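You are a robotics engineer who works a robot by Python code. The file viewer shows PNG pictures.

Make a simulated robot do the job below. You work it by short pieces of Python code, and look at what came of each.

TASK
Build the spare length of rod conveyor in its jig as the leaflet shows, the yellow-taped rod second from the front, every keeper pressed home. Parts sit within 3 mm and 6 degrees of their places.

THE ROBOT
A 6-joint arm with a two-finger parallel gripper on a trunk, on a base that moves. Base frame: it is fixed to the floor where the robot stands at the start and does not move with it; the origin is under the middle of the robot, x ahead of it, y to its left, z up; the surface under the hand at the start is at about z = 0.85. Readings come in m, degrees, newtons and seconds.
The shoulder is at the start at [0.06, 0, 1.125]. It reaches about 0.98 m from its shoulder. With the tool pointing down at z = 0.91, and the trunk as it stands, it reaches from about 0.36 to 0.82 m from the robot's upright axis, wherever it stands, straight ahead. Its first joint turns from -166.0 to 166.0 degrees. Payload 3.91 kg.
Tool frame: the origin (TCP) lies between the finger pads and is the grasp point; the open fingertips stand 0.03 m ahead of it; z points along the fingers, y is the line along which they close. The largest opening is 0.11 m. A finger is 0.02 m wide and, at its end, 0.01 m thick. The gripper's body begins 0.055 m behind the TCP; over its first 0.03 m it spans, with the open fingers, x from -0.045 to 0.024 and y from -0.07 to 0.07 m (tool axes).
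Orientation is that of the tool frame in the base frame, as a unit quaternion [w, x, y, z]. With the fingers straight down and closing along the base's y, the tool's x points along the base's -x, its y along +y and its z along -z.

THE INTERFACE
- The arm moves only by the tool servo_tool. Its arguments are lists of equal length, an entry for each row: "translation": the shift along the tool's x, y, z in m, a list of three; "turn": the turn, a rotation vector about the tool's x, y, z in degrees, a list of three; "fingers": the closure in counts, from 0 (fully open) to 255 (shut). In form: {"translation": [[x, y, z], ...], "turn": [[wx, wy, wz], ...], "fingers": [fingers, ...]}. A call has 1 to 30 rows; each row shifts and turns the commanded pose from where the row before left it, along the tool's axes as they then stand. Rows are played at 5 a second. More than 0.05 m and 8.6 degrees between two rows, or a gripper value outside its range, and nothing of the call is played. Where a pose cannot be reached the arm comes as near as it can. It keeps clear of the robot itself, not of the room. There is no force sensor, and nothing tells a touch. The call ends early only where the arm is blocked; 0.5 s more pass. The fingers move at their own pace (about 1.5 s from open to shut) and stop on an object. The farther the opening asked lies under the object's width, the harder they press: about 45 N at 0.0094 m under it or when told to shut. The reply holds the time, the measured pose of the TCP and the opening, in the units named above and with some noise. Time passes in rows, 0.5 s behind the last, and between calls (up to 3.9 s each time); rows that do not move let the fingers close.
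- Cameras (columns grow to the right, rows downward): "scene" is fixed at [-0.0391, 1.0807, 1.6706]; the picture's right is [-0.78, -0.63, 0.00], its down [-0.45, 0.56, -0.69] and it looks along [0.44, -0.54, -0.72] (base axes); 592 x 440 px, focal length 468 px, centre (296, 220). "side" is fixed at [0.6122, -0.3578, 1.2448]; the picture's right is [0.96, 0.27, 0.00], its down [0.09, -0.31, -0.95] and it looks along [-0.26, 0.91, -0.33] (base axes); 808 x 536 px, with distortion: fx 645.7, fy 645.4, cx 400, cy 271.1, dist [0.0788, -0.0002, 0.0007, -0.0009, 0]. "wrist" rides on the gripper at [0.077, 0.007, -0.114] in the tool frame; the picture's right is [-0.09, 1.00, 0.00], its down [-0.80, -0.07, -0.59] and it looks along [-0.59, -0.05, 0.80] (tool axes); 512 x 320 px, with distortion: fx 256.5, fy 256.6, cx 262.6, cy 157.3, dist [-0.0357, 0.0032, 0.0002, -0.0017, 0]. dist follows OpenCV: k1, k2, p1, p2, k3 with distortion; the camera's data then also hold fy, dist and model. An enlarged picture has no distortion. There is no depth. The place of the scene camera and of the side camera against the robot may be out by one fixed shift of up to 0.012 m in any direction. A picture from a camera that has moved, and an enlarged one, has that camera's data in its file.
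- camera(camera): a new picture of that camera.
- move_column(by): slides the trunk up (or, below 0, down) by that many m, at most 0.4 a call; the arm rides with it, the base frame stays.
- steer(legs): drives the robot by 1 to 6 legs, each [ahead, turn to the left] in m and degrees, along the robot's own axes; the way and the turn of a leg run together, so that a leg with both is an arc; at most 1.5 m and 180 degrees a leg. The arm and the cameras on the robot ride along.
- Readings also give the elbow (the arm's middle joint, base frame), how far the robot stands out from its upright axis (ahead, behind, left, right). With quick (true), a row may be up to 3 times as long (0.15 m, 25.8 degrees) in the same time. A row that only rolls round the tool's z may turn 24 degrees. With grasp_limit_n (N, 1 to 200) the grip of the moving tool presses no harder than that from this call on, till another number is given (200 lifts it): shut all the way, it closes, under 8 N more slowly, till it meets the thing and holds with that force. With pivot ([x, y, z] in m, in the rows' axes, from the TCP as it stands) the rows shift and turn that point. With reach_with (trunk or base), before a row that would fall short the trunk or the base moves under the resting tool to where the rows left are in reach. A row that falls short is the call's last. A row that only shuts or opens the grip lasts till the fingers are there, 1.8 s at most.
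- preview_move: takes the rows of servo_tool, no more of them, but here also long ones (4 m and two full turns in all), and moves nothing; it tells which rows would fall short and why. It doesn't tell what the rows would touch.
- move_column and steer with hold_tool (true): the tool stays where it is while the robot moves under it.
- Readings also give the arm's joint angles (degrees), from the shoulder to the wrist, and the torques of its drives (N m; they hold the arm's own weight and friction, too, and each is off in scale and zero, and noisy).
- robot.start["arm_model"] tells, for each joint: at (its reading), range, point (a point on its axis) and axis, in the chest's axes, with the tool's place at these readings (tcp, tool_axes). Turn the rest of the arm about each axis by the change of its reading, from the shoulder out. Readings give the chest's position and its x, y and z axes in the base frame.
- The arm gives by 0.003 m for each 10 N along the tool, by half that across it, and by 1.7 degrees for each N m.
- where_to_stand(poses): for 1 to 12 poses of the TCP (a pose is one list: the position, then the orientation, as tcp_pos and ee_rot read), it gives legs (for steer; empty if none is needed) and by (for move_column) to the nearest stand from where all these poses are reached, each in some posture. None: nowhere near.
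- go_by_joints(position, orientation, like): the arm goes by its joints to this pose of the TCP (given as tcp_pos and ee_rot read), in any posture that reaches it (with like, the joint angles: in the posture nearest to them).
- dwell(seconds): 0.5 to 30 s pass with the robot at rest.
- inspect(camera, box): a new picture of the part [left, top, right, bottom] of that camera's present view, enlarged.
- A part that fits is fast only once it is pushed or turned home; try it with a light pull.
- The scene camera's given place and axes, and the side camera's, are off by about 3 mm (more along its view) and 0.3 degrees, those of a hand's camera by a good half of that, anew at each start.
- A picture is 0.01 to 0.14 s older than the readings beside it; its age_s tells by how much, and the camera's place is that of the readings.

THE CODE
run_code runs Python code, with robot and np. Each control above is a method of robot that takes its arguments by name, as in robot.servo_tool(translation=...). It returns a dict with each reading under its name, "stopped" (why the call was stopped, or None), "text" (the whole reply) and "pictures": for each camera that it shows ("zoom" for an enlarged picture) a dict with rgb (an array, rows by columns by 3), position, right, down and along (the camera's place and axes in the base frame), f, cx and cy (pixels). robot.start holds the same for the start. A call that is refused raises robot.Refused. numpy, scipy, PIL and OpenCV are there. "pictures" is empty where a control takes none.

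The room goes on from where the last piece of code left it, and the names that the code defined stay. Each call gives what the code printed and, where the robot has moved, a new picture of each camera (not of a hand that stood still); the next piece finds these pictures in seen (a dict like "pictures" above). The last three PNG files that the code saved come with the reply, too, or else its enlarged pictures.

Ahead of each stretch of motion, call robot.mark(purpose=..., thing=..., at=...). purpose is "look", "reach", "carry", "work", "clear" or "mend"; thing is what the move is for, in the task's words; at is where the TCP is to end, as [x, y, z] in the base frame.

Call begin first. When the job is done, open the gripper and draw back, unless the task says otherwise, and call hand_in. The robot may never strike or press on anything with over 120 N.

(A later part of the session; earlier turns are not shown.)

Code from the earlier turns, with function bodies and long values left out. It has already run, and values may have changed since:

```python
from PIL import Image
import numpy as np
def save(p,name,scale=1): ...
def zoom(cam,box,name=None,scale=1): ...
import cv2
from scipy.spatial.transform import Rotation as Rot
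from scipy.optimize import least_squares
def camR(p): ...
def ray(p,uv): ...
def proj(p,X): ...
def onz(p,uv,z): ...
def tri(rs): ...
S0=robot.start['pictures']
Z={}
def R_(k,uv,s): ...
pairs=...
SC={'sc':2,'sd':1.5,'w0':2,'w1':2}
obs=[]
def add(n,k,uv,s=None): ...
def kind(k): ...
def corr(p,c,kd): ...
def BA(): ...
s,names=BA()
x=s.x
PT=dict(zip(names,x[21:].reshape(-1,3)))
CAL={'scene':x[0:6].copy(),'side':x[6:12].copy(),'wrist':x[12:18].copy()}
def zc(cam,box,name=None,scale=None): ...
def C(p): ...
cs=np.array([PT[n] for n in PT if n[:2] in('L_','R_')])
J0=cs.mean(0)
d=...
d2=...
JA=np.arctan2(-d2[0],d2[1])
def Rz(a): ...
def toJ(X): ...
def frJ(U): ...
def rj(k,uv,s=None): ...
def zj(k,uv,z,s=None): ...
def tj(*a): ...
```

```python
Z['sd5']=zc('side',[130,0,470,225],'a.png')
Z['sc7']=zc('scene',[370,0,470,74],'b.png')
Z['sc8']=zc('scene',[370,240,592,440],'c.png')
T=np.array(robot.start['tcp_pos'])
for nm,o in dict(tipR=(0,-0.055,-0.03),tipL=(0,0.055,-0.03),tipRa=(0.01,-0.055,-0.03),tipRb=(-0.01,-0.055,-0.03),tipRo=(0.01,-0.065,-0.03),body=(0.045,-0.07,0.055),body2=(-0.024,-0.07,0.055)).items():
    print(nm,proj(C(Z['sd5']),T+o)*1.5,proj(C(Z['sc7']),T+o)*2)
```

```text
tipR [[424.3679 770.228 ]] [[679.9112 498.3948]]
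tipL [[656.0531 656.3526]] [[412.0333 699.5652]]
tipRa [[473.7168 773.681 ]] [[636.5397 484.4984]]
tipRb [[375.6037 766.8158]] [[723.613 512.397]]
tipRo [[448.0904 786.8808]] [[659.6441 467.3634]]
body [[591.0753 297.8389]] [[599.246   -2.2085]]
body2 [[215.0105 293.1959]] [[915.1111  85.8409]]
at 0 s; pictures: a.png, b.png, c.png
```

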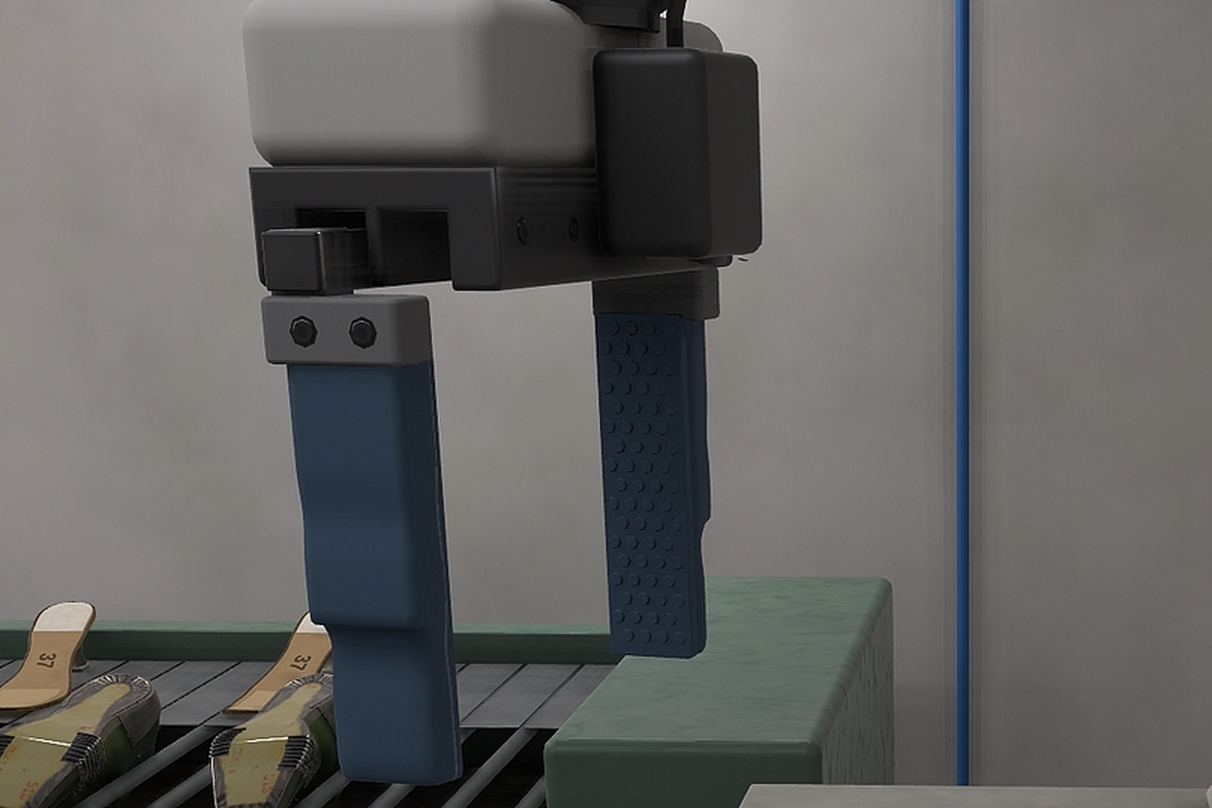

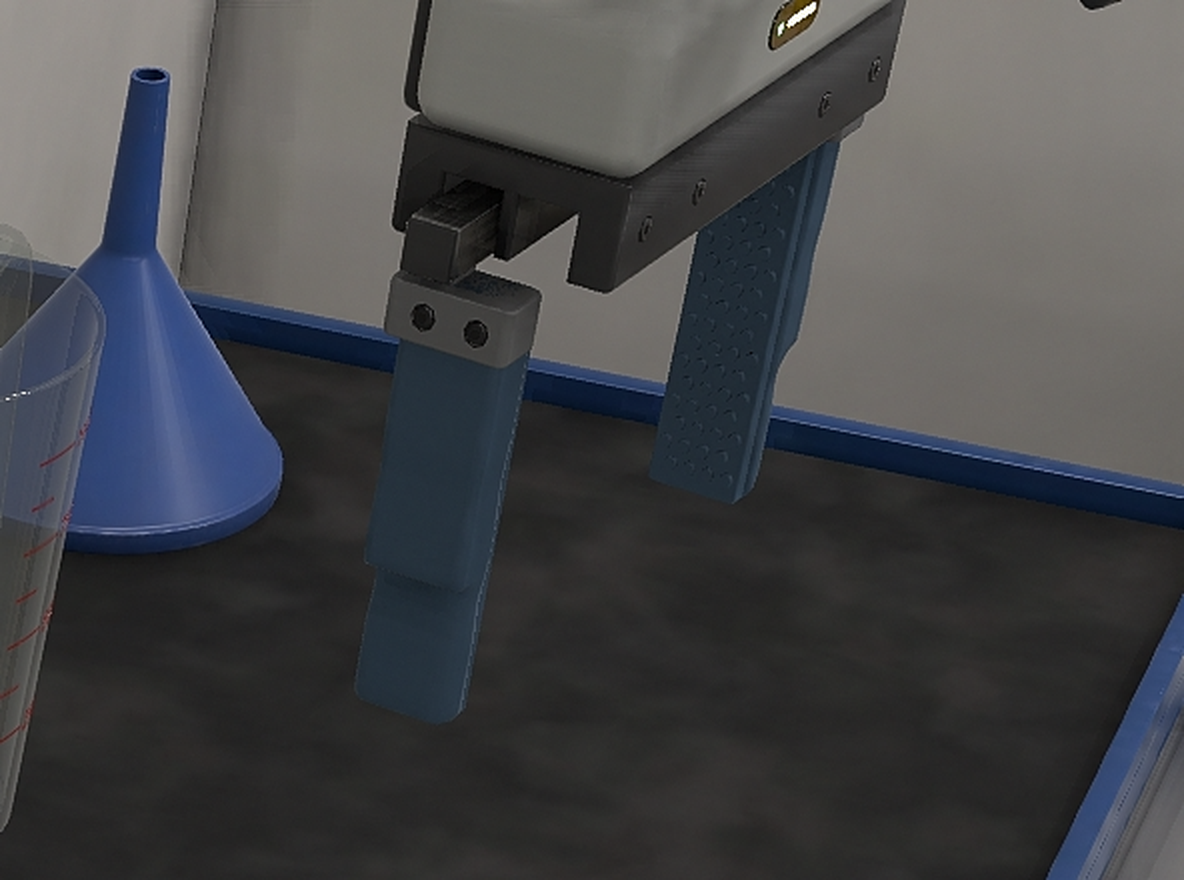

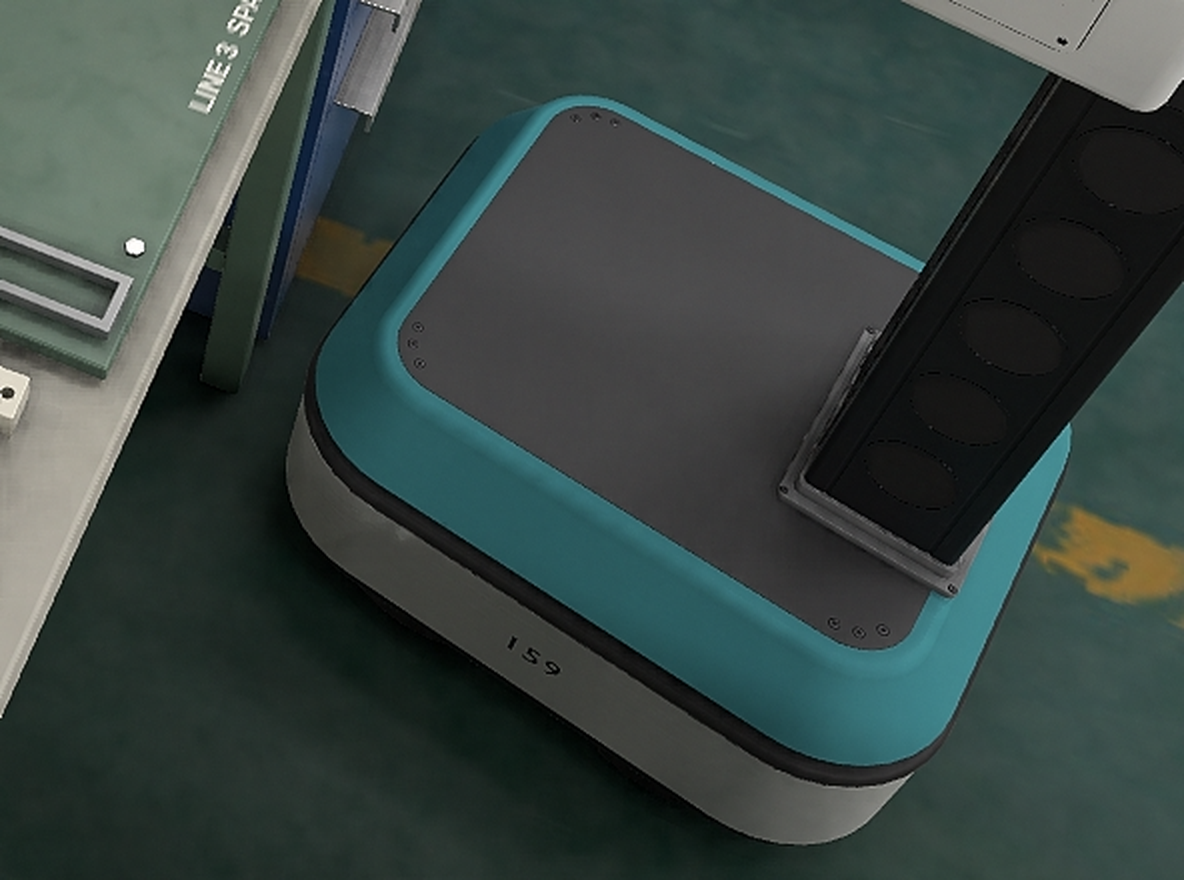

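```python
from scipy.ndimage import map_coordinates, gaussian_filter
def seg(a,b,n=10,m=0.08):
    a=np.array(a,float);b=np.array(b,float);t=np.linspace(m,1-m,n)[:,None]
    return a+(b-a)*t, np.tile((b-a)/np.linalg.norm(b-a),(n,1))
def circ(c,r,n=12,a0=0,a1=2*np.pi):
    t=np.linspace(a0,a1,n,endpoint=False); 
    return np.array(c)+r*np.stack([np.cos(t),np.sin(t),0*t],1), np.stack([-np.sin(t),np.cos(t),0*t],1)
def box_edges(L,W,H,camloc,ztop=0,groove=None,bottom=True):
    # origin: centre of top face; camloc: camera in part frame (fixed per fit)
    E=[];l,w=L/2,W/2
    vx=[camloc[0]<-0.025,camloc[0]>0.025]; vy=[camloc[1]<-0.015,camloc[1]>0.015]
    for s in(-1,1):
        E.append(seg((s*l,-w,ztop),(s*l,w,ztop),6,0.12))
        if groove=='top':
            for t in(-1,1): E.append(seg((t*0.007,s*w,ztop),(t*l,s*w,ztop),5,0.12))
        else: E.append(seg((-l,s*w,ztop),(l,s*w,ztop),10))
    for i,sx in enumerate((-1,1)):
        for j,sy in enumerate((-1,1)):
            if vx[i]!=vy[j]: E.append(seg((sx*l,sy*w,ztop),(sx*l,sy*w,ztop-H),4,0.2))
    if bottom:
        for i,sx in enumerate((-1,1)):
            if vx[i]: E.append(seg((sx*l,-w,ztop-H),(sx*l,w,ztop-H),4,0.15))
        for j,sy in enumerate((-1,1)):
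            if vy[j]:
                for t in(-1,1): E.append(seg((t*0.007,sy*w,ztop-H),(t*l,sy*w,ztop-H),3,0.15))
    return E
def cat(E): return np.concatenate([e[0] for e in E]),np.concatenate([e[1] for e in E])
def smooth(p):
    if 'sm' not in p: p['sm']=gaussian_filter(np.sqrt(p['rgb'].astype(float))*12,(0.7,0.7,0))
    return p['sm']
def search(p,uv,nr,rad,thr=1.2):
    im=smooth(p); t=np.arange(-rad-1,rad+1.01,0.25)
    P=uv[:,None,:]+t[None,:,None]*nr[:,None,:]; tg=np.stack([-nr[:,1],nr[:,0]],1)
    V=0
    for o in(-1.,0,1.):
        Q=P+o*tg[:,None,:]
        V=V+np.stack([map_coordinates(im[...,c],[Q[...,1]-0.5,Q[...,0]-0.5],order=1,mode='nearest') for c in range(3)],-1)/3
    G=np.linalg.norm(V[:,4:]-V[:,:-4],axis=2); tt=t[2:-2]
    G2=G*np.exp(-0.5*(tt/(rad*1.0))**2)
    k=G2[:,1:-1].argmax(1)+1; i=np.arange(len(k))
    for _ in range(4):
        k=np.clip(k+(G[i,k+1]>G[i,k]).astype(int)-(G[i,k-1]>G[i,k]).astype(int),1,len(tt)-2)
    a,b,c=G[i,k-1],G[i,k],G[i,k+1]; off=np.clip(0.5*(a-c)/np.minimum(a-2*b+c,-1e-6),-1,1)*0.25
    H,W=im.shape[:2]
    ok=(b>thr)&(uv[:,0]>3)&(uv[:,0]<W-3)&(uv[:,1]>3)&(uv[:,1]<H-3)&(k>1)&(k<len(tt)-2)
    return tt[k]+off,ok
def efit(model,x0,pics,sig,rads=(8,5,3,2),draw=None,thr=1.2,cams=None,scale=2):
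    # model(x,cam,i)->(P,T) world points & tangents; sig = prior sigmas on x
    x0=np.array(x0,float); x=x0.copy(); sig=np.array(sig,float); cams=cams or [C(p) for p in pics]
    for rad in rads:
        D=[]
        for i,(p,c) in enumerate(zip(pics,cams)):
            P,T=model(x,c,i); uv=proj(c,P); t=proj(c,P+T*1e-4)-uv; t/=np.linalg.norm(t,axis=1)[:,None]+1e-12
            nr=np.stack([-t[:,1],t[:,0]],1); d,ok=search(p,uv,nr,rad,thr); D.append((uv+d[:,None]*nr,nr,ok))
        def f(y):
            xx=x0+y*sig
            return np.concatenate([(((proj(c,model(xx,c,i)[0])-D[i][0])*D[i][1]).sum(1))[D[i][2]]/0.5 for i,c in enumerate(cams)])
        fs=max(rad/3,0.8)
        def g(y):
            r=f(y); return np.concatenate([np.sign(r)*fs*np.sqrt(np.log1p((r/fs)**2)),y])
        s=least_squares(g,(x-x0)/sig); x=x0+s.x*sig
    r=f(s.x)*0.5
    sd=np.sqrt(np.diag(np.linalg.inv(s.jac.T@s.jac)))*sig
    if draw:
        ims=[]
        for i,(p,c) in enumerate(zip(pics,cams)):
            im=cv2.resize(p['rgb'].astype(np.uint8),None,fx=scale,fy=scale,interpolation=cv2.INTER_CUBIC); uv=proj(c,model(x,c,i)[0])*scale
            for q,ok in zip(uv,D[i][2]): cv2.circle(im,(int(q[0]*16-8),int(q[1]*16-8)),24,(255,0,0) if ok else (255,255,0),-1,cv2.LINE_AA,4)
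            lo=np.maximum(uv.min(0)-50,0).astype(int); hi=(uv.max(0)+50).astype(int); ims.append(im[lo[1]:hi[1],lo[0]:hi[0]])
        if draw is True: GAL.extend(ims)
        else: mosaic(ims,draw)
    return x,dict(n=len(r),med=round(float(np.median(np.abs(r))),2),inl=round(float(np.mean(np.abs(r)<1)),2),sd=sd)
GAL=[]
def mosaic(ims,name,W=1500):
    ims=[i for i in ims if i.size]; W=max(W,max(i.shape[1] for i in ims))
    rows=[];x=0;cur=[]
    for im in ims:
        if x+im.shape[1]>W and cur: rows.append(cur);cur=[];x=0
        cur.append(im);x+=im.shape[1]+4
    rows.append(cur); H=sum(max(i.shape[0] for i in r)+4 for r in rows); W=min(W,max(sum(i.shape[1]+4 for i in r) for r in rows))
    out=np.zeros((H,W,3),np.uint8);y=0
    for r in rows:
        x=0
        for im in r: out[y:y+im.shape[0],x:x+im.shape[1]]=im; x+=im.shape[1]+4
        y+=max(i.shape[0] for i in r)+4
    Image.fromarray(out).save(name)
FULL={}
def look(cam,X,half=None,name=None):
    # enlarged picture (6x or less) around world point(s)
    if cam=='wrist': base=dict(robot.camera(camera='wrist')['pictures']['wrist'],kind='wrist')
    else: base=dict(S0[cam],kind=cam)
    uv=proj(C(base),X); H,W=base['rgb'].shape[:2]
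    c=(uv.min(0)+uv.max(0))/2; ext=(uv.max(0)-uv.min(0))/2*1.1
    hw=max(W/12,ext[0],ext[1]*W/H) if half is None else half; hw=min(hw,W/2); hh=hw*H/W
    c=np.clip(c,[hw,hh],[W-hw,H-hh])
    return zc(cam,[float(c[0]-hw),float(c[1]-hh),float(c[0]+hw),float(c[1]+hh)],name)
DIM={'K':[0.042,0.022,0.020],'S':[0.042,0.022,0.0165],'hp':0.02914,'hr':0.0031}
def part_model(kind_,x_init,dims_free=False,bottom=True):
    Xi=frJ(x_init[:3]); Ri=Rz(JA+np.radians(x_init[3]))
    def m(x,c,i):
        L,W,H=x[4:7] if dims_free else DIM[kind_]
        cl=(np.array(c['position'])-Xi)@Ri
        E=box_edges(L,W,H,cl,groove='top' if kind_=='S' else None,bottom=bottom)
        if kind_=='S':
            hp,hr=(x[7],x[8]) if dims_free else (DIM['hp'],DIM['hr'])
            for s in(-1,1): E.append(circ((s*hp/2,0,0),hr,10))
        P,T=cat(E); R=Rz(JA+np.radians(x[3])); return P@R.T+frJ(x[:3]),T@R.T
    return m
Z['scP']=zc('scene',[180,275,350,401]); Z['scQ']=zc('scene',[285,110,425,214])
def from2(a,b): 
    a=np.array(a);b=np.array(b);c=(a+b)/2; an=np.degrees(np.arctan2(*(b-a)[[1,0]])); an=(an+90)%180-90; return [c[0],c[1],c[2],an]
def from4(k,pts,z):
    P=np.array([zj(k,q,z) for q in pts]); return from2((P[0]+P[3])/2,(P[1]+P[2])/2)
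PARTS={}
for n,(a,b) in dict(S1=((908,343),(1007,379)),S2=((691,255),(790,280)),S3=((295,147),(388,172)),S4=((850,512),(960,510)),S5=((635,481),(625,581))).items(): PARTS[n]=from2(zj('scP',a,0.8775),zj('scP',b,0.8775))
PARTS['S6']=from2(toJ(PT['h6']),toJ(PT['h7'])); PARTS['S7']=from2(zj('sc5',(683,744),0.8773),zj('sc5',(599,656),0.8773)); PARTS['S8']=[0.3072,0.136,0.8773,0]
PARTS['K1']=from4('sc4',[(727,114),(902,160),(874,214),(699,168)],0.8812)
PARTS['K2']=from4('sc4',[(754,261),(893,354),(826,392),(686,298)],0.8812)
PARTS['K3']=from4('sc4',[(429,211),(565,299),(499,338),(361,249)],0.8812)
PARTS['K4']=from4('sc3',[(511,365),(690,392),(672,449),(492,421)],0.8812)
PARTS['K5']=from4('sc6',[(573,86),(730,113),(703,161),(543,133)],0.8812)
PARTS['K6']=from4('scP',[(475,302),(399,422),(469,453),(544,331)],0.8812)
PARTS['K7']=from4('scP',[(116,391),(261,423),(234,495),(85,460)],0.8812)
PARTS['K8']=from4('scP',[(291,561),(292,711),(380,703),(375,552)],0.8812)
GAL=[]
for n,p0 in PARTS.items():
    pics=[look('side',frJ(p0[:3]))]+([look('scene',frJ(p0[:3]))] if n!='S8' else [])
    if n in('S8','K5'): print(n,np.array(p0)); continue
    k=n[0]; x0=list(p0)+DIM[k]+([DIM['hp'],DIM['hr']] if k=='S' else [])
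    xx,inf=efit(part_model(k,p0,True),x0,pics,[.003,.003,.002,3]+[.002]*(len(x0)-4),rads=(4,3,2),draw=True)
    print(n,xx,inf['n'],inf['med'],inf['inl'])
mosaic(GAL,'a.png',2000)
```

```text
S1 [-0.0818  0.2581  0.8775  2.6417  0.0419  0.022   0.0164  0.029   0.0029] 137 0.14 0.93
S2 [-0.0147  0.2576  0.8774  9.2337  0.0418  0.0221  0.0157  0.029   0.0029] 135 0.17 0.94
S3 [0.105  0.2749 0.8772 8.8826 0.0418 0.0221 0.016  0.029  0.0029] 139 0.19 0.94
S4 [-0.0878  0.3056  0.8775 27.1957  0.042   0.0222  0.0156  0.029   0.0029] 135 0.2 0.99
S5 [ -0.0249   0.3422   0.8774 -67.2432   0.0423   0.022    0.0154   0.029    0.0029] 139 0.2 0.98
S6 [ 0.1729 -0.2491  0.877  23.0006  0.042   0.0221  0.0159  0.029   0.0029] 133 0.16 0.94
S7 [  0.1956   0.1269   0.877  -25.152    0.042    0.022    0.0161   0.029    0.0029] 131 0.14 0.92
S8 [0.3072 0.136  0.8773 0.    ]
K1 [-0.0668 -0.3415  0.8813 -0.094   0.042   0.0219  0.0198] 99 0.21 0.9
K2 [ -0.082   -0.2836   0.8813 -26.5723   0.0417   0.0218   0.0198] 100 0.2 0.96
K3 [ -0.0106  -0.2699   0.8812 -23.7661   0.0419   0.0218   0.0199] 93 0.2 0.91
K4 [ 0.0852 -0.2656  0.8812 10.8429  0.0419  0.0222  0.0199] 94 0.17 0.96
K5 [ 0.3085 -0.3375  0.8812  8.8983]
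K6 [  0.0346   0.3221   0.8815 -89.5956   0.0416   0.0219   0.0203] 100 0.14 0.97
K7 [ 0.0969  0.3742  0.8813 11.8512  0.0418  0.0215  0.0201] 100 0.19 0.97
K8 [  0.0296   0.402    0.8814 -57.9355   0.0419   0.0219   0.0199] 94 0.22 0.99
at 0 s; pictures: none, as the robot has not moved
```

View /workdir/runs/start0/a.png

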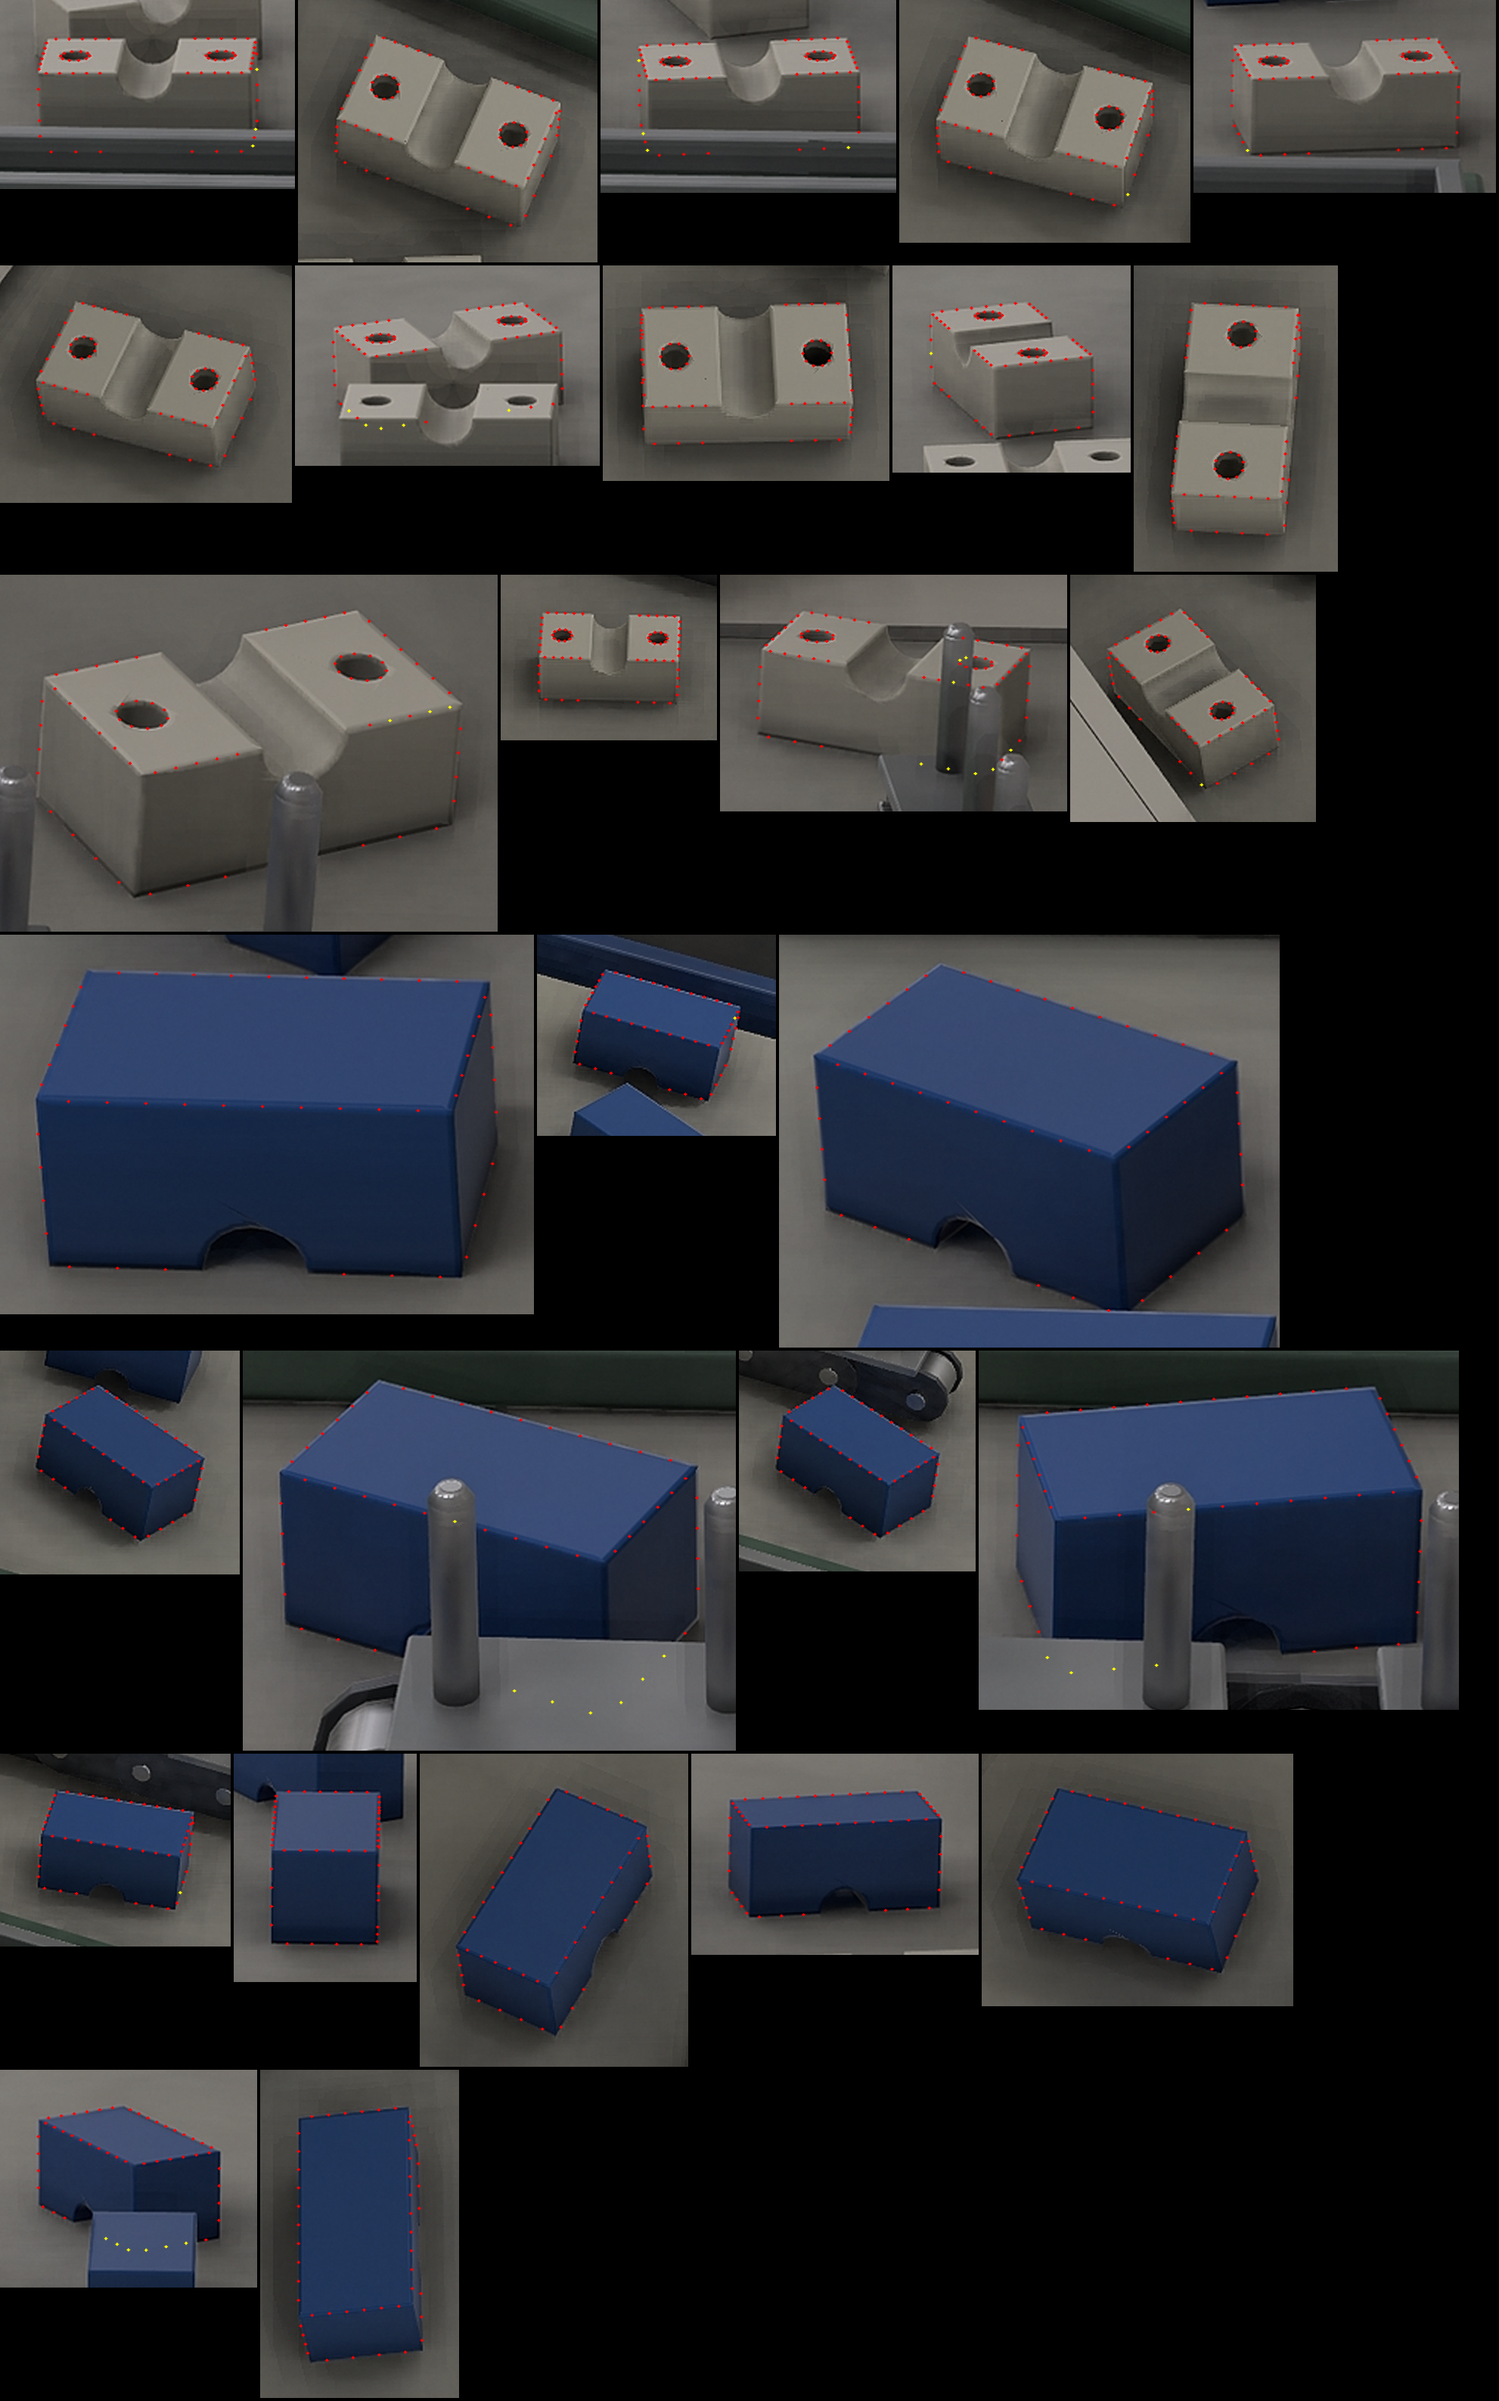

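```python
DIM.update(S=[0.042,0.022,0.016],hp=0.029,hr=0.0029)
def cyl_sil(a,b,r,campos,n=6,m=0.05):
    a=np.array(a,float);b=np.array(b,float); ax=(b-a)/np.linalg.norm(b-a); E=[]
    v=campos-(a+b)/2; v=v-ax*(v@ax); D=np.linalg.norm(v); v/=D; s=np.cross(ax,v)
    for sg in(-1,1):
        o=r*(sg*s*np.sqrt(1-(r/D)**2)+v*r/D); E.append(seg(a+o,b+o,n,m))
    return E
def chain_model(free=False,which=range(4)):
    # x: u,v,z(plate top),yaw ; [pitch,hp,L,W,r]
    def m(x,c,i):
        pitch,hp,L,W,r=x[4:9] if free else DIM['C']
        R=Rz(JA+np.radians(x[3])); o=frJ(x[:3]); cl=(np.array(c['position'])-o)@R; E=[]
        for k in which:
            u=(k-1.5)*pitch
            for s in(-1,1):
                E.append(seg((u+s*L/2,-W/2,0),(u+s*L/2,W/2,0),4,0.12)); E.append(seg((u-L/2,s*W/2,0),(u+L/2,s*W/2,0),6))
                E+=cyl_sil((u+s*hp/2,0,0.002),(u+s*hp/2,0,0.021),r,cl,5)
        P,T=cat(E); return P@R.T+o,T@R.T
    return m
print('plate',tj(('sc3',(1094,374)),('sd2',(613,585))),tj(('sc3',(1066,428)),('sd2',(628,505))),tj(('sc3',(204,183)),('sd3',(988,540))))
print('axle',zj('sd2',(605,645),0.870),zj('sc3',(1067,466),0.870),zj('sd3',(1018,684),0.870),zj('sc3',(199,220),0.870))
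GAL=[]
pa=[Z['sd2'],Z['sd3'],Z['sc3'],Z['sc4']]
xa,inf=efit(chain_model(True),[0.0927,-0.3154,0.8835,-0.15,0.0583,0.029,0.042,0.022,0.0025],pa,[.002,.002,.002,1,.001,.001,.002,.002,.0005],rads=(6,4,3,2),draw=True,scale=1); print(xa,inf)
pb=[look('side',frJ([0.197,-0.0,0.89])),look('side',frJ([0.197,-0.1,0.89])),look('scene',frJ([0.197,-0.045,0.89]))]
xb,inf=efit(chain_model(True),[0.1972,-0.0446,xa[2],-89.3]+list(xa[4:]),pb,[.002,.002,.002,1,.001,.001,.002,.002,.0005],rads=(4,3,2),draw=True,scale=1); print(xb,inf)
def slot_model(x,c,i):
    # u,v,z,yaw, Lo,Wo,Li,Wi,sep
    E=[]
    for s in(-1,1):
        v=s*x[8]/2
        for L,W in((x[4],x[5]),(x[6],x[7])):
            for t in(-1,1):
                E.append(seg((-L/2,v+t*W/2,0),(L/2,v+t*W/2,0),24,0.02)); E.append(seg((t*L/2,v-W/2,0),(t*L/2,v+W/2,0),6,0.12))
    P,T=cat(E); R=Rz(JA+np.radians(x[3])); return P@R.T+frJ(x[:3]),T@R.T
pj=[Z[k] for k in('sc1','sc2','sc3','sc4','sd1','sd2','sd3')]
xj,inf=efit(slot_model,[0,0,0.8782,0,0.2488,0.0314,0.237,0.0195,0.3902],pj,[.002,.002,.002,1,.002,.002,.002,.002,.002],rads=(4,3,2)); print(xj,inf)
mosaic(GAL,'a.png',1500)
```

```text
plate (array([-0.015 , -0.3262,  0.8819]), array([0.26, 0.26])) (array([-0.0154, -0.3043,  0.8819]), array([0.04, 0.04])) (array([ 0.201 , -0.3048,  0.8818]), array([0.02, 0.02]))
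axle [-0.017  -0.3251  0.87  ] [-0.0166 -0.3062  0.87  ] [ 0.2023 -0.3258  0.87  ] [ 0.2026 -0.3057  0.87  ]
[ 0.0929 -0.3156  0.8818 -0.1421  0.0583  0.029   0.042   0.022   0.0025] {'n': 408, 'med': 0.22, 'inl': 0.93, 'sd': array([0.    , 0.    , 0.    , 0.0273, 0.    , 0.    , 0.0001, 0.0001, 0.    ])}
[  0.1973  -0.0442   0.8817 -89.2678   0.0583   0.0291   0.0422   0.0218   0.0025] {'n': 421, 'med': 0.24, 'inl': 0.9, 'sd': array([0.    , 0.    , 0.    , 0.0084, 0.    , 0.0001, 0.0001, 0.    , 0.    ])}
[ 0.     -0.0001  0.8782  0.0008  0.2491  0.0316  0.2392  0.0212  0.3902] {'n': 580, 'med': 0.18, 'inl': 0.96, 'sd': array([0.    , 0.    , 0.    , 0.0063, 0.0001, 0.    , 0.0001, 0.    , 0.    ])}
at 0 s; pictures: a.png
```

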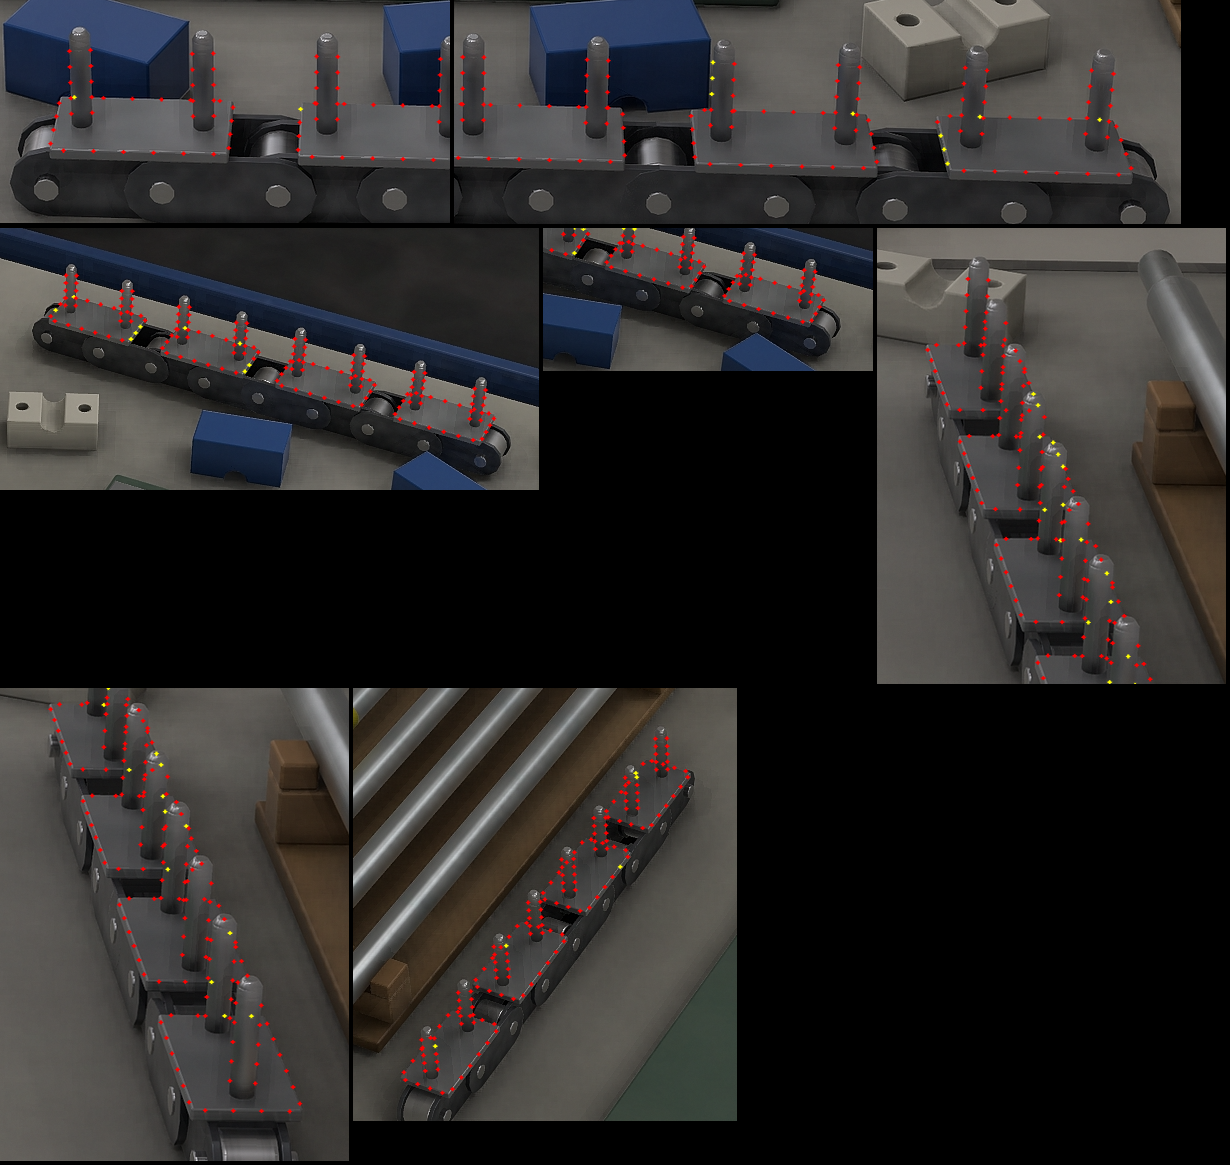

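```python
DIM['C']=[0.0583,0.029,0.042,0.022,0.0025]
CH={'A':xa[:4].copy(),'B':xb[:4].copy()}
GAL=[]
for n,p0 in PARTS.items():
    if n in('S8','K5'): continue
    pics=[look('side',frJ(p0[:3])),look('scene',frJ(p0[:3]))]
    xx,inf=efit(part_model(n[0],p0),p0,pics,[.003,.003,.002,3],rads=(4,3,2)); PARTS[n]=xx; print(n,xx,inf['inl'])
p0=PARTS['K5']; xx,inf=efit(part_model('K',p0,bottom=False),p0,[look('scene',frJ(p0[:3]))],[.003,.003,.0001,3],rads=(4,3,2),draw=True); PARTS['K5']=xx; print('K5',xx,inf)
p0=PARTS['S8']; p0[2]=0.8771; xx,inf=efit(part_model('S',p0,bottom=False),p0,[look('side',frJ(p0[:3]))],[.002,.002,.0001,2],rads=(3,2),draw=True); print('S8',xx,inf)
def rod_model(x,c,i):
    # u,v,z,yaw(from v),r,pitch-slope
    R=Rz(JA+np.radians(x[3])); o=frJ(x[:3]); a=o+R@[0,-0.175,-0.175*x[5]]; b=o+R@[0,0.175,0.175*x[5]]
    return cat(cyl_sil(a,b,x[4],np.array(c['position']),40,0.0))
pr=[Z['sc5'],Z['sc6'],Z['sd4'],look('side',frJ([0.29,-0.15,0.888]))]
RODS=[]
for k,uv in enumerate([(791,230),(683,198),(573,166),(456,134)]):
    e=zj('sc6',uv,0.8874); 
    xx,inf=efit(rod_model,[e[0],-0.0998,0.8874,0,0.0068,0],pr,[.002,1e-6,.001,.5,.001,1e-6],rads=(4,3,2),draw=True if k==3 else None,scale=1); print(e,xx,inf['n'],inf['inl']); RODS.append(xx)
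for uv in [(569,244),(709,245),(849,248),(1000,250)]: print(zj('sd4',uv,0.8874))
print('shoulder',zj('sc5',(523,425),0.8874),zj('sc6',(755,275),0.8874))
mosaic(GAL,'a.png',1500)
# wall plane sweep
pa_=zc('scene',[60,0,300,178]); pb_=zc('side',[590,60,808,330])
def samp(p,P):
    uv=proj(C(p),P); g=p['rgb'].astype(float).mean(2); H,W=g.shape
    return map_coordinates(g,[uv[:,1]-.5,uv[:,0]-.5],order=1), (uv[:,0]>0)&(uv[:,0]<W)&(uv[:,1]>0)&(uv[:,1]<H)
vv,zz=np.meshgrid(np.arange(-0.2,0.15,0.002),np.arange(0.97,1.25,0.002))
for u in np.arange(0.36,0.47,0.005):
    P=frJ(np.stack([np.full(vv.size,u),vv.ravel(),zz.ravel()],1)); a,oa=samp(pa_,P); b,ob=samp(pb_,P); ok=(oa&ob).reshape(vv.shape)
    def hp(a): 
        a=a.reshape(vv.shape)*ok; w=ok*1.; return gaussian_filter(a,2)/(gaussian_filter(w,2)+1e-6)-gaussian_filter(a,8)/(gaussian_filter(w,8)+1e-6)
    print(round(u,3),ok.sum(),round(np.corrcoef(hp(a)[ok],hp(b)[ok])[0,1],2),end=' | ')
```

```text
S1 [-0.0818  0.2581  0.8775  2.6571] 0.94
S2 [-0.0147  0.2576  0.8774  9.2982] 0.94
S3 [0.1051 0.2749 0.8772 8.9033] 0.94
S4 [-0.0878  0.3055  0.8775 27.2302] 0.96
S5 [ -0.0248   0.3422   0.8774 -67.2501] 0.93
S6 [ 0.1729 -0.2491  0.877  23.0558] 0.96
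S7 [  0.1956   0.1269   0.877  -25.1287] 0.92
K1 [-0.0668 -0.3414  0.8813  0.1313] 0.82
K2 [ -0.082   -0.2836   0.8814 -26.7418] 0.87
K3 [ -0.0105  -0.2699   0.8813 -23.8506] 0.94
K4 [ 0.0852 -0.2655  0.8812 10.7295] 0.95
K6 [  0.0346   0.3221   0.8814 -89.529 ] 0.97
K7 [ 0.0969  0.3743  0.8812 11.7266] 0.94
K8 [  0.0296   0.402    0.8814 -57.9219] 0.99
K5 [ 0.3089 -0.3375  0.8812  7.8819] {'n': 40, 'med': 0.13, 'inl': 0.95, 'sd': array([0.0001, 0.0002, 0.0001, 0.4455])}
S8 [ 0.3076  0.1372  0.8771 -0.3044] {'n': 48, 'med': 0.26, 'inl': 0.75, 'sd': array([0.0001, 0.0003, 0.0001, 0.3079])}
[ 0.2498 -0.305   0.8874] [ 0.2488 -0.0998  0.8882 -0.0145  0.0068 -0.    ] 186 0.96
[ 0.2793 -0.3056  0.8874] [ 0.2783 -0.0998  0.8888 -0.0203  0.0068 -0.    ] 185 0.96
[ 0.3097 -0.306   0.8874] [ 0.3087 -0.0998  0.8881 -0.0114  0.0068  0.    ] 169 0.95
[ 0.3421 -0.3057  0.8874] [ 0.3423 -0.0998  0.8863  0.0137  0.0069 -0.    ] 117 0.89
[0.2491 0.106  0.8874]
[0.2794 0.1066 0.8874]
[0.3095 0.1058 0.8874]
[0.3419 0.1058 0.8874]
shoulder [0.2493 0.0818 0.8874] [ 0.2494 -0.2847  0.8874]
0.36 22392 -0.03 | 0.365 22409 -0.04 | 0.37 22424 -0.01 | 0.375 22437 -0.03 | 0.38 22451 0.08 | 0.385 22463 0.06 | 0.39 22475 -0.01 | 0.395 22484 0.01 | 0.4 22492 -0.03 | 0.405 22500 -0.02 | 0.41 22505 -0.02 | 0.415 22463 -0.03 | 0.42 22360 -0.02 | 0.425 22198 -0.01 | 0.43 21974 0.01 | 0.435 21687 -0.0 | 0.44 21341 -0.01 | 0.445 20934 -0.01 | 0.45 20469 -0.03 | 0.455 19942 -0.02 | 0.46 19361 0.04 | 0.465 18758 0.03 |
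at 0 s; pictures: a.png
```

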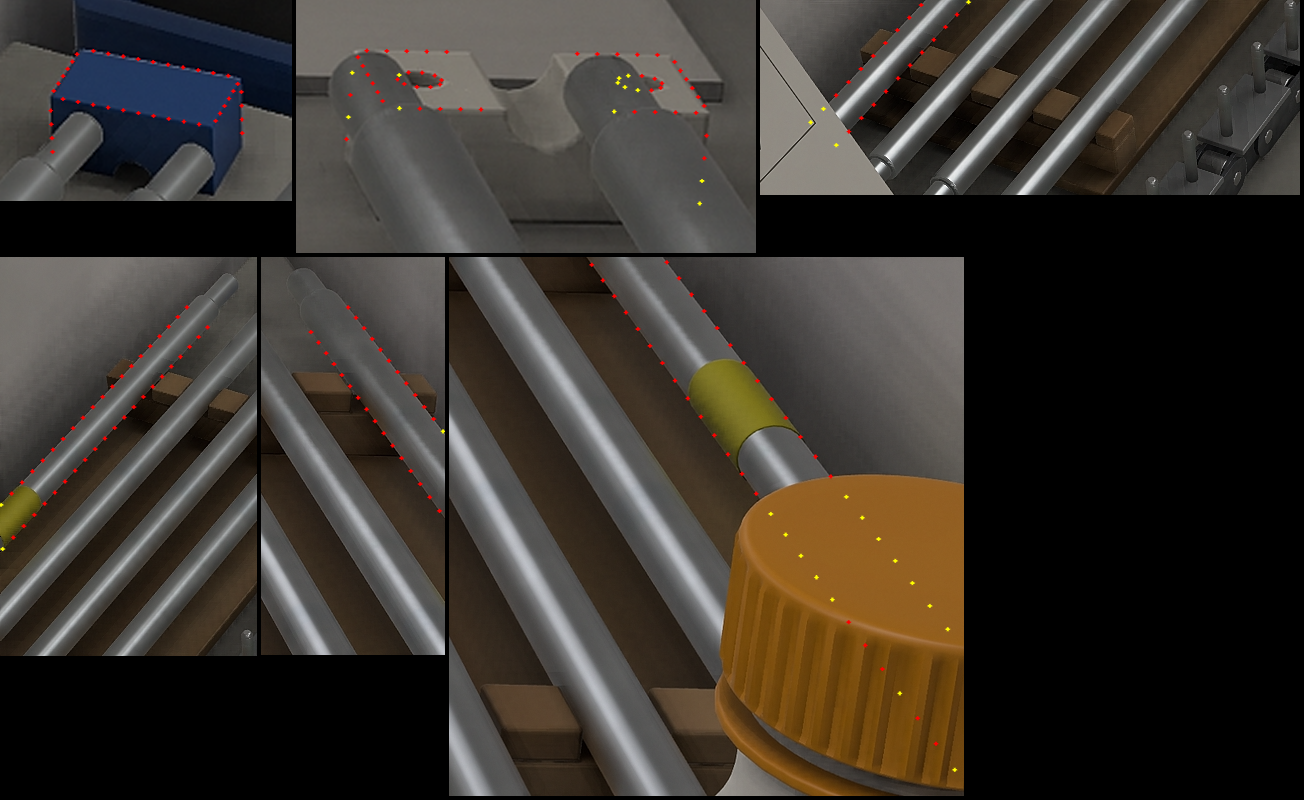

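```python
PARTS['S8']=np.array([0.3076,0.1368,0.8771,-0.3])
RODS=[np.array([u,-0.0998,0.8874]) for u in(0.2494,0.2793,0.3096,0.342)]
R0=np.diag([-1.,1,-1])
def TR(yaw=0,lean_u=0,lean_v=0):
    # tool orientation (base frame). yaw about z in jig frame; lean_u>0: top of the tool leans toward the robot (-u); lean_v>0: top leans to the right (-v)
    return Rz(JA)@Rot.from_euler('y',-lean_u,degrees=True).as_matrix()@Rot.from_euler('x',lean_v,degrees=True).as_matrix()@Rz(np.radians(yaw))@R0
def quat(R): q=Rot.from_matrix(R).as_quat(); return [float(q[3]),float(q[0]),float(q[1]),float(q[2])]
def q2R(q): return Rot.from_quat([q[1],q[2],q[3],q[0]]).as_matrix()
def pose(U,R): return [float(a) for a in frJ(U)]+quat(R)
ps=[pose([0.309,-0.3375,0.90],TR(8)),pose([0.309,-0.3375,0.96],TR(8)),pose([0.342,-0.1,0.92],TR(90,30)),pose([0.3076,0.11,0.92],TR(90,0,25)),pose([0.03,0.402,0.9],TR(-58)),pose([0.097,0.374,0.9],TR(12)),
    pose([-0.0875,0,0.93],TR(90)),pose([-0.0875,-0.195,0.93],TR(0)),pose([-0.0875,0.195,0.93],TR(0)),pose([-0.067,-0.341,0.9],TR(0))]
r=robot.where_to_stand(poses=ps); print(r['text'])
for i in range(4):
    r=robot.camera(camera='wrist'); p=r['pictures']['wrist']; print(p['position'],p['along'],p['right'])
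print(r['text'], r.keys())
print('rim',zj('sc4',(1070,170),0.87),'handle',zj('sc4',(1110,632),0.66))
for uv in[(222,388),(268,335),(372,125)]: print('leg/cab',zj('sc8',uv,0.0),zj('sc8',uv,0.25))
for uv in[(308,400),(340,470),(780,775),(860,780),(935,745),(1065,480),(470,145)]: o,d=rj('sc8',uv); print('base',o+d*(0.19-o[2])/d[2])
for uv in[(467,175),(500,190),(462,203),(566,243),(513,120)]: o,d=rj('scF',uv,1); print('chest',o+d*(0.965-o[2])/d[2],o+d*(0.87-o[2])/d[2])
```

```text
legs: [[0.0, -90.0], [-0.3, 0.0], [0.0, 90.0]]
by: -0.2
[0.3285 0.0704 1.2794] [ 0.5922 -0.0511 -0.8042] [0.0871 0.9962 0.0008]
[0.3285 0.0704 1.2794] [ 0.5922 -0.0511 -0.8042] [0.0871 0.9962 0.0008]
[0.3285 0.0704 1.2794] [ 0.5922 -0.0511 -0.8042] [0.0871 0.9962 0.0008]
[0.3285 0.0704 1.2794] [ 0.5922 -0.0511 -0.8042] [0.0871 0.9962 0.0008]
taken dict_keys(['stopped', 'text', 'taken', 'pictures'])
rim [-0.1214 -0.3812  0.87  ] handle [-0.1497 -0.4742  0.66  ]
leg/cab [-0.0989 -0.3257  0.    ] [-0.1217 -0.1717  0.25  ]
leg/cab [-0.1189 -0.3977  0.    ] [-0.1387 -0.2329  0.25  ]
leg/cab [-0.1353 -0.6801  0.    ] [-0.1526 -0.473   0.25  ]
base [0.2372 0.1843 0.19  ]
base [0.1854 0.2224 0.19  ]
base [-0.1772  0.2344  0.19  ]
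base [-0.2225  0.2024  0.19  ]
base [-0.255   0.1445  0.19  ]
base [-0.261  -0.1266  0.19  ]
base [ 0.2574 -0.1297  0.19  ]
chest [0.1675 0.1976 0.965 ] [0.1956 0.0788 0.87  ]
chest [0.0891 0.1991 0.965 ] [0.1066 0.0806 0.87  ]
chest [0.1363 0.2899 0.965 ] [0.1602 0.1837 0.87  ]
chest [-0.0731  0.2666  0.965 ] [-0.0777  0.1572  0.87  ]
chest [ 0.1685 -0.0813  0.965 ] [ 0.1967 -0.2378  0.87  ]
at 0 s; pictures: scene, wrist, side
```

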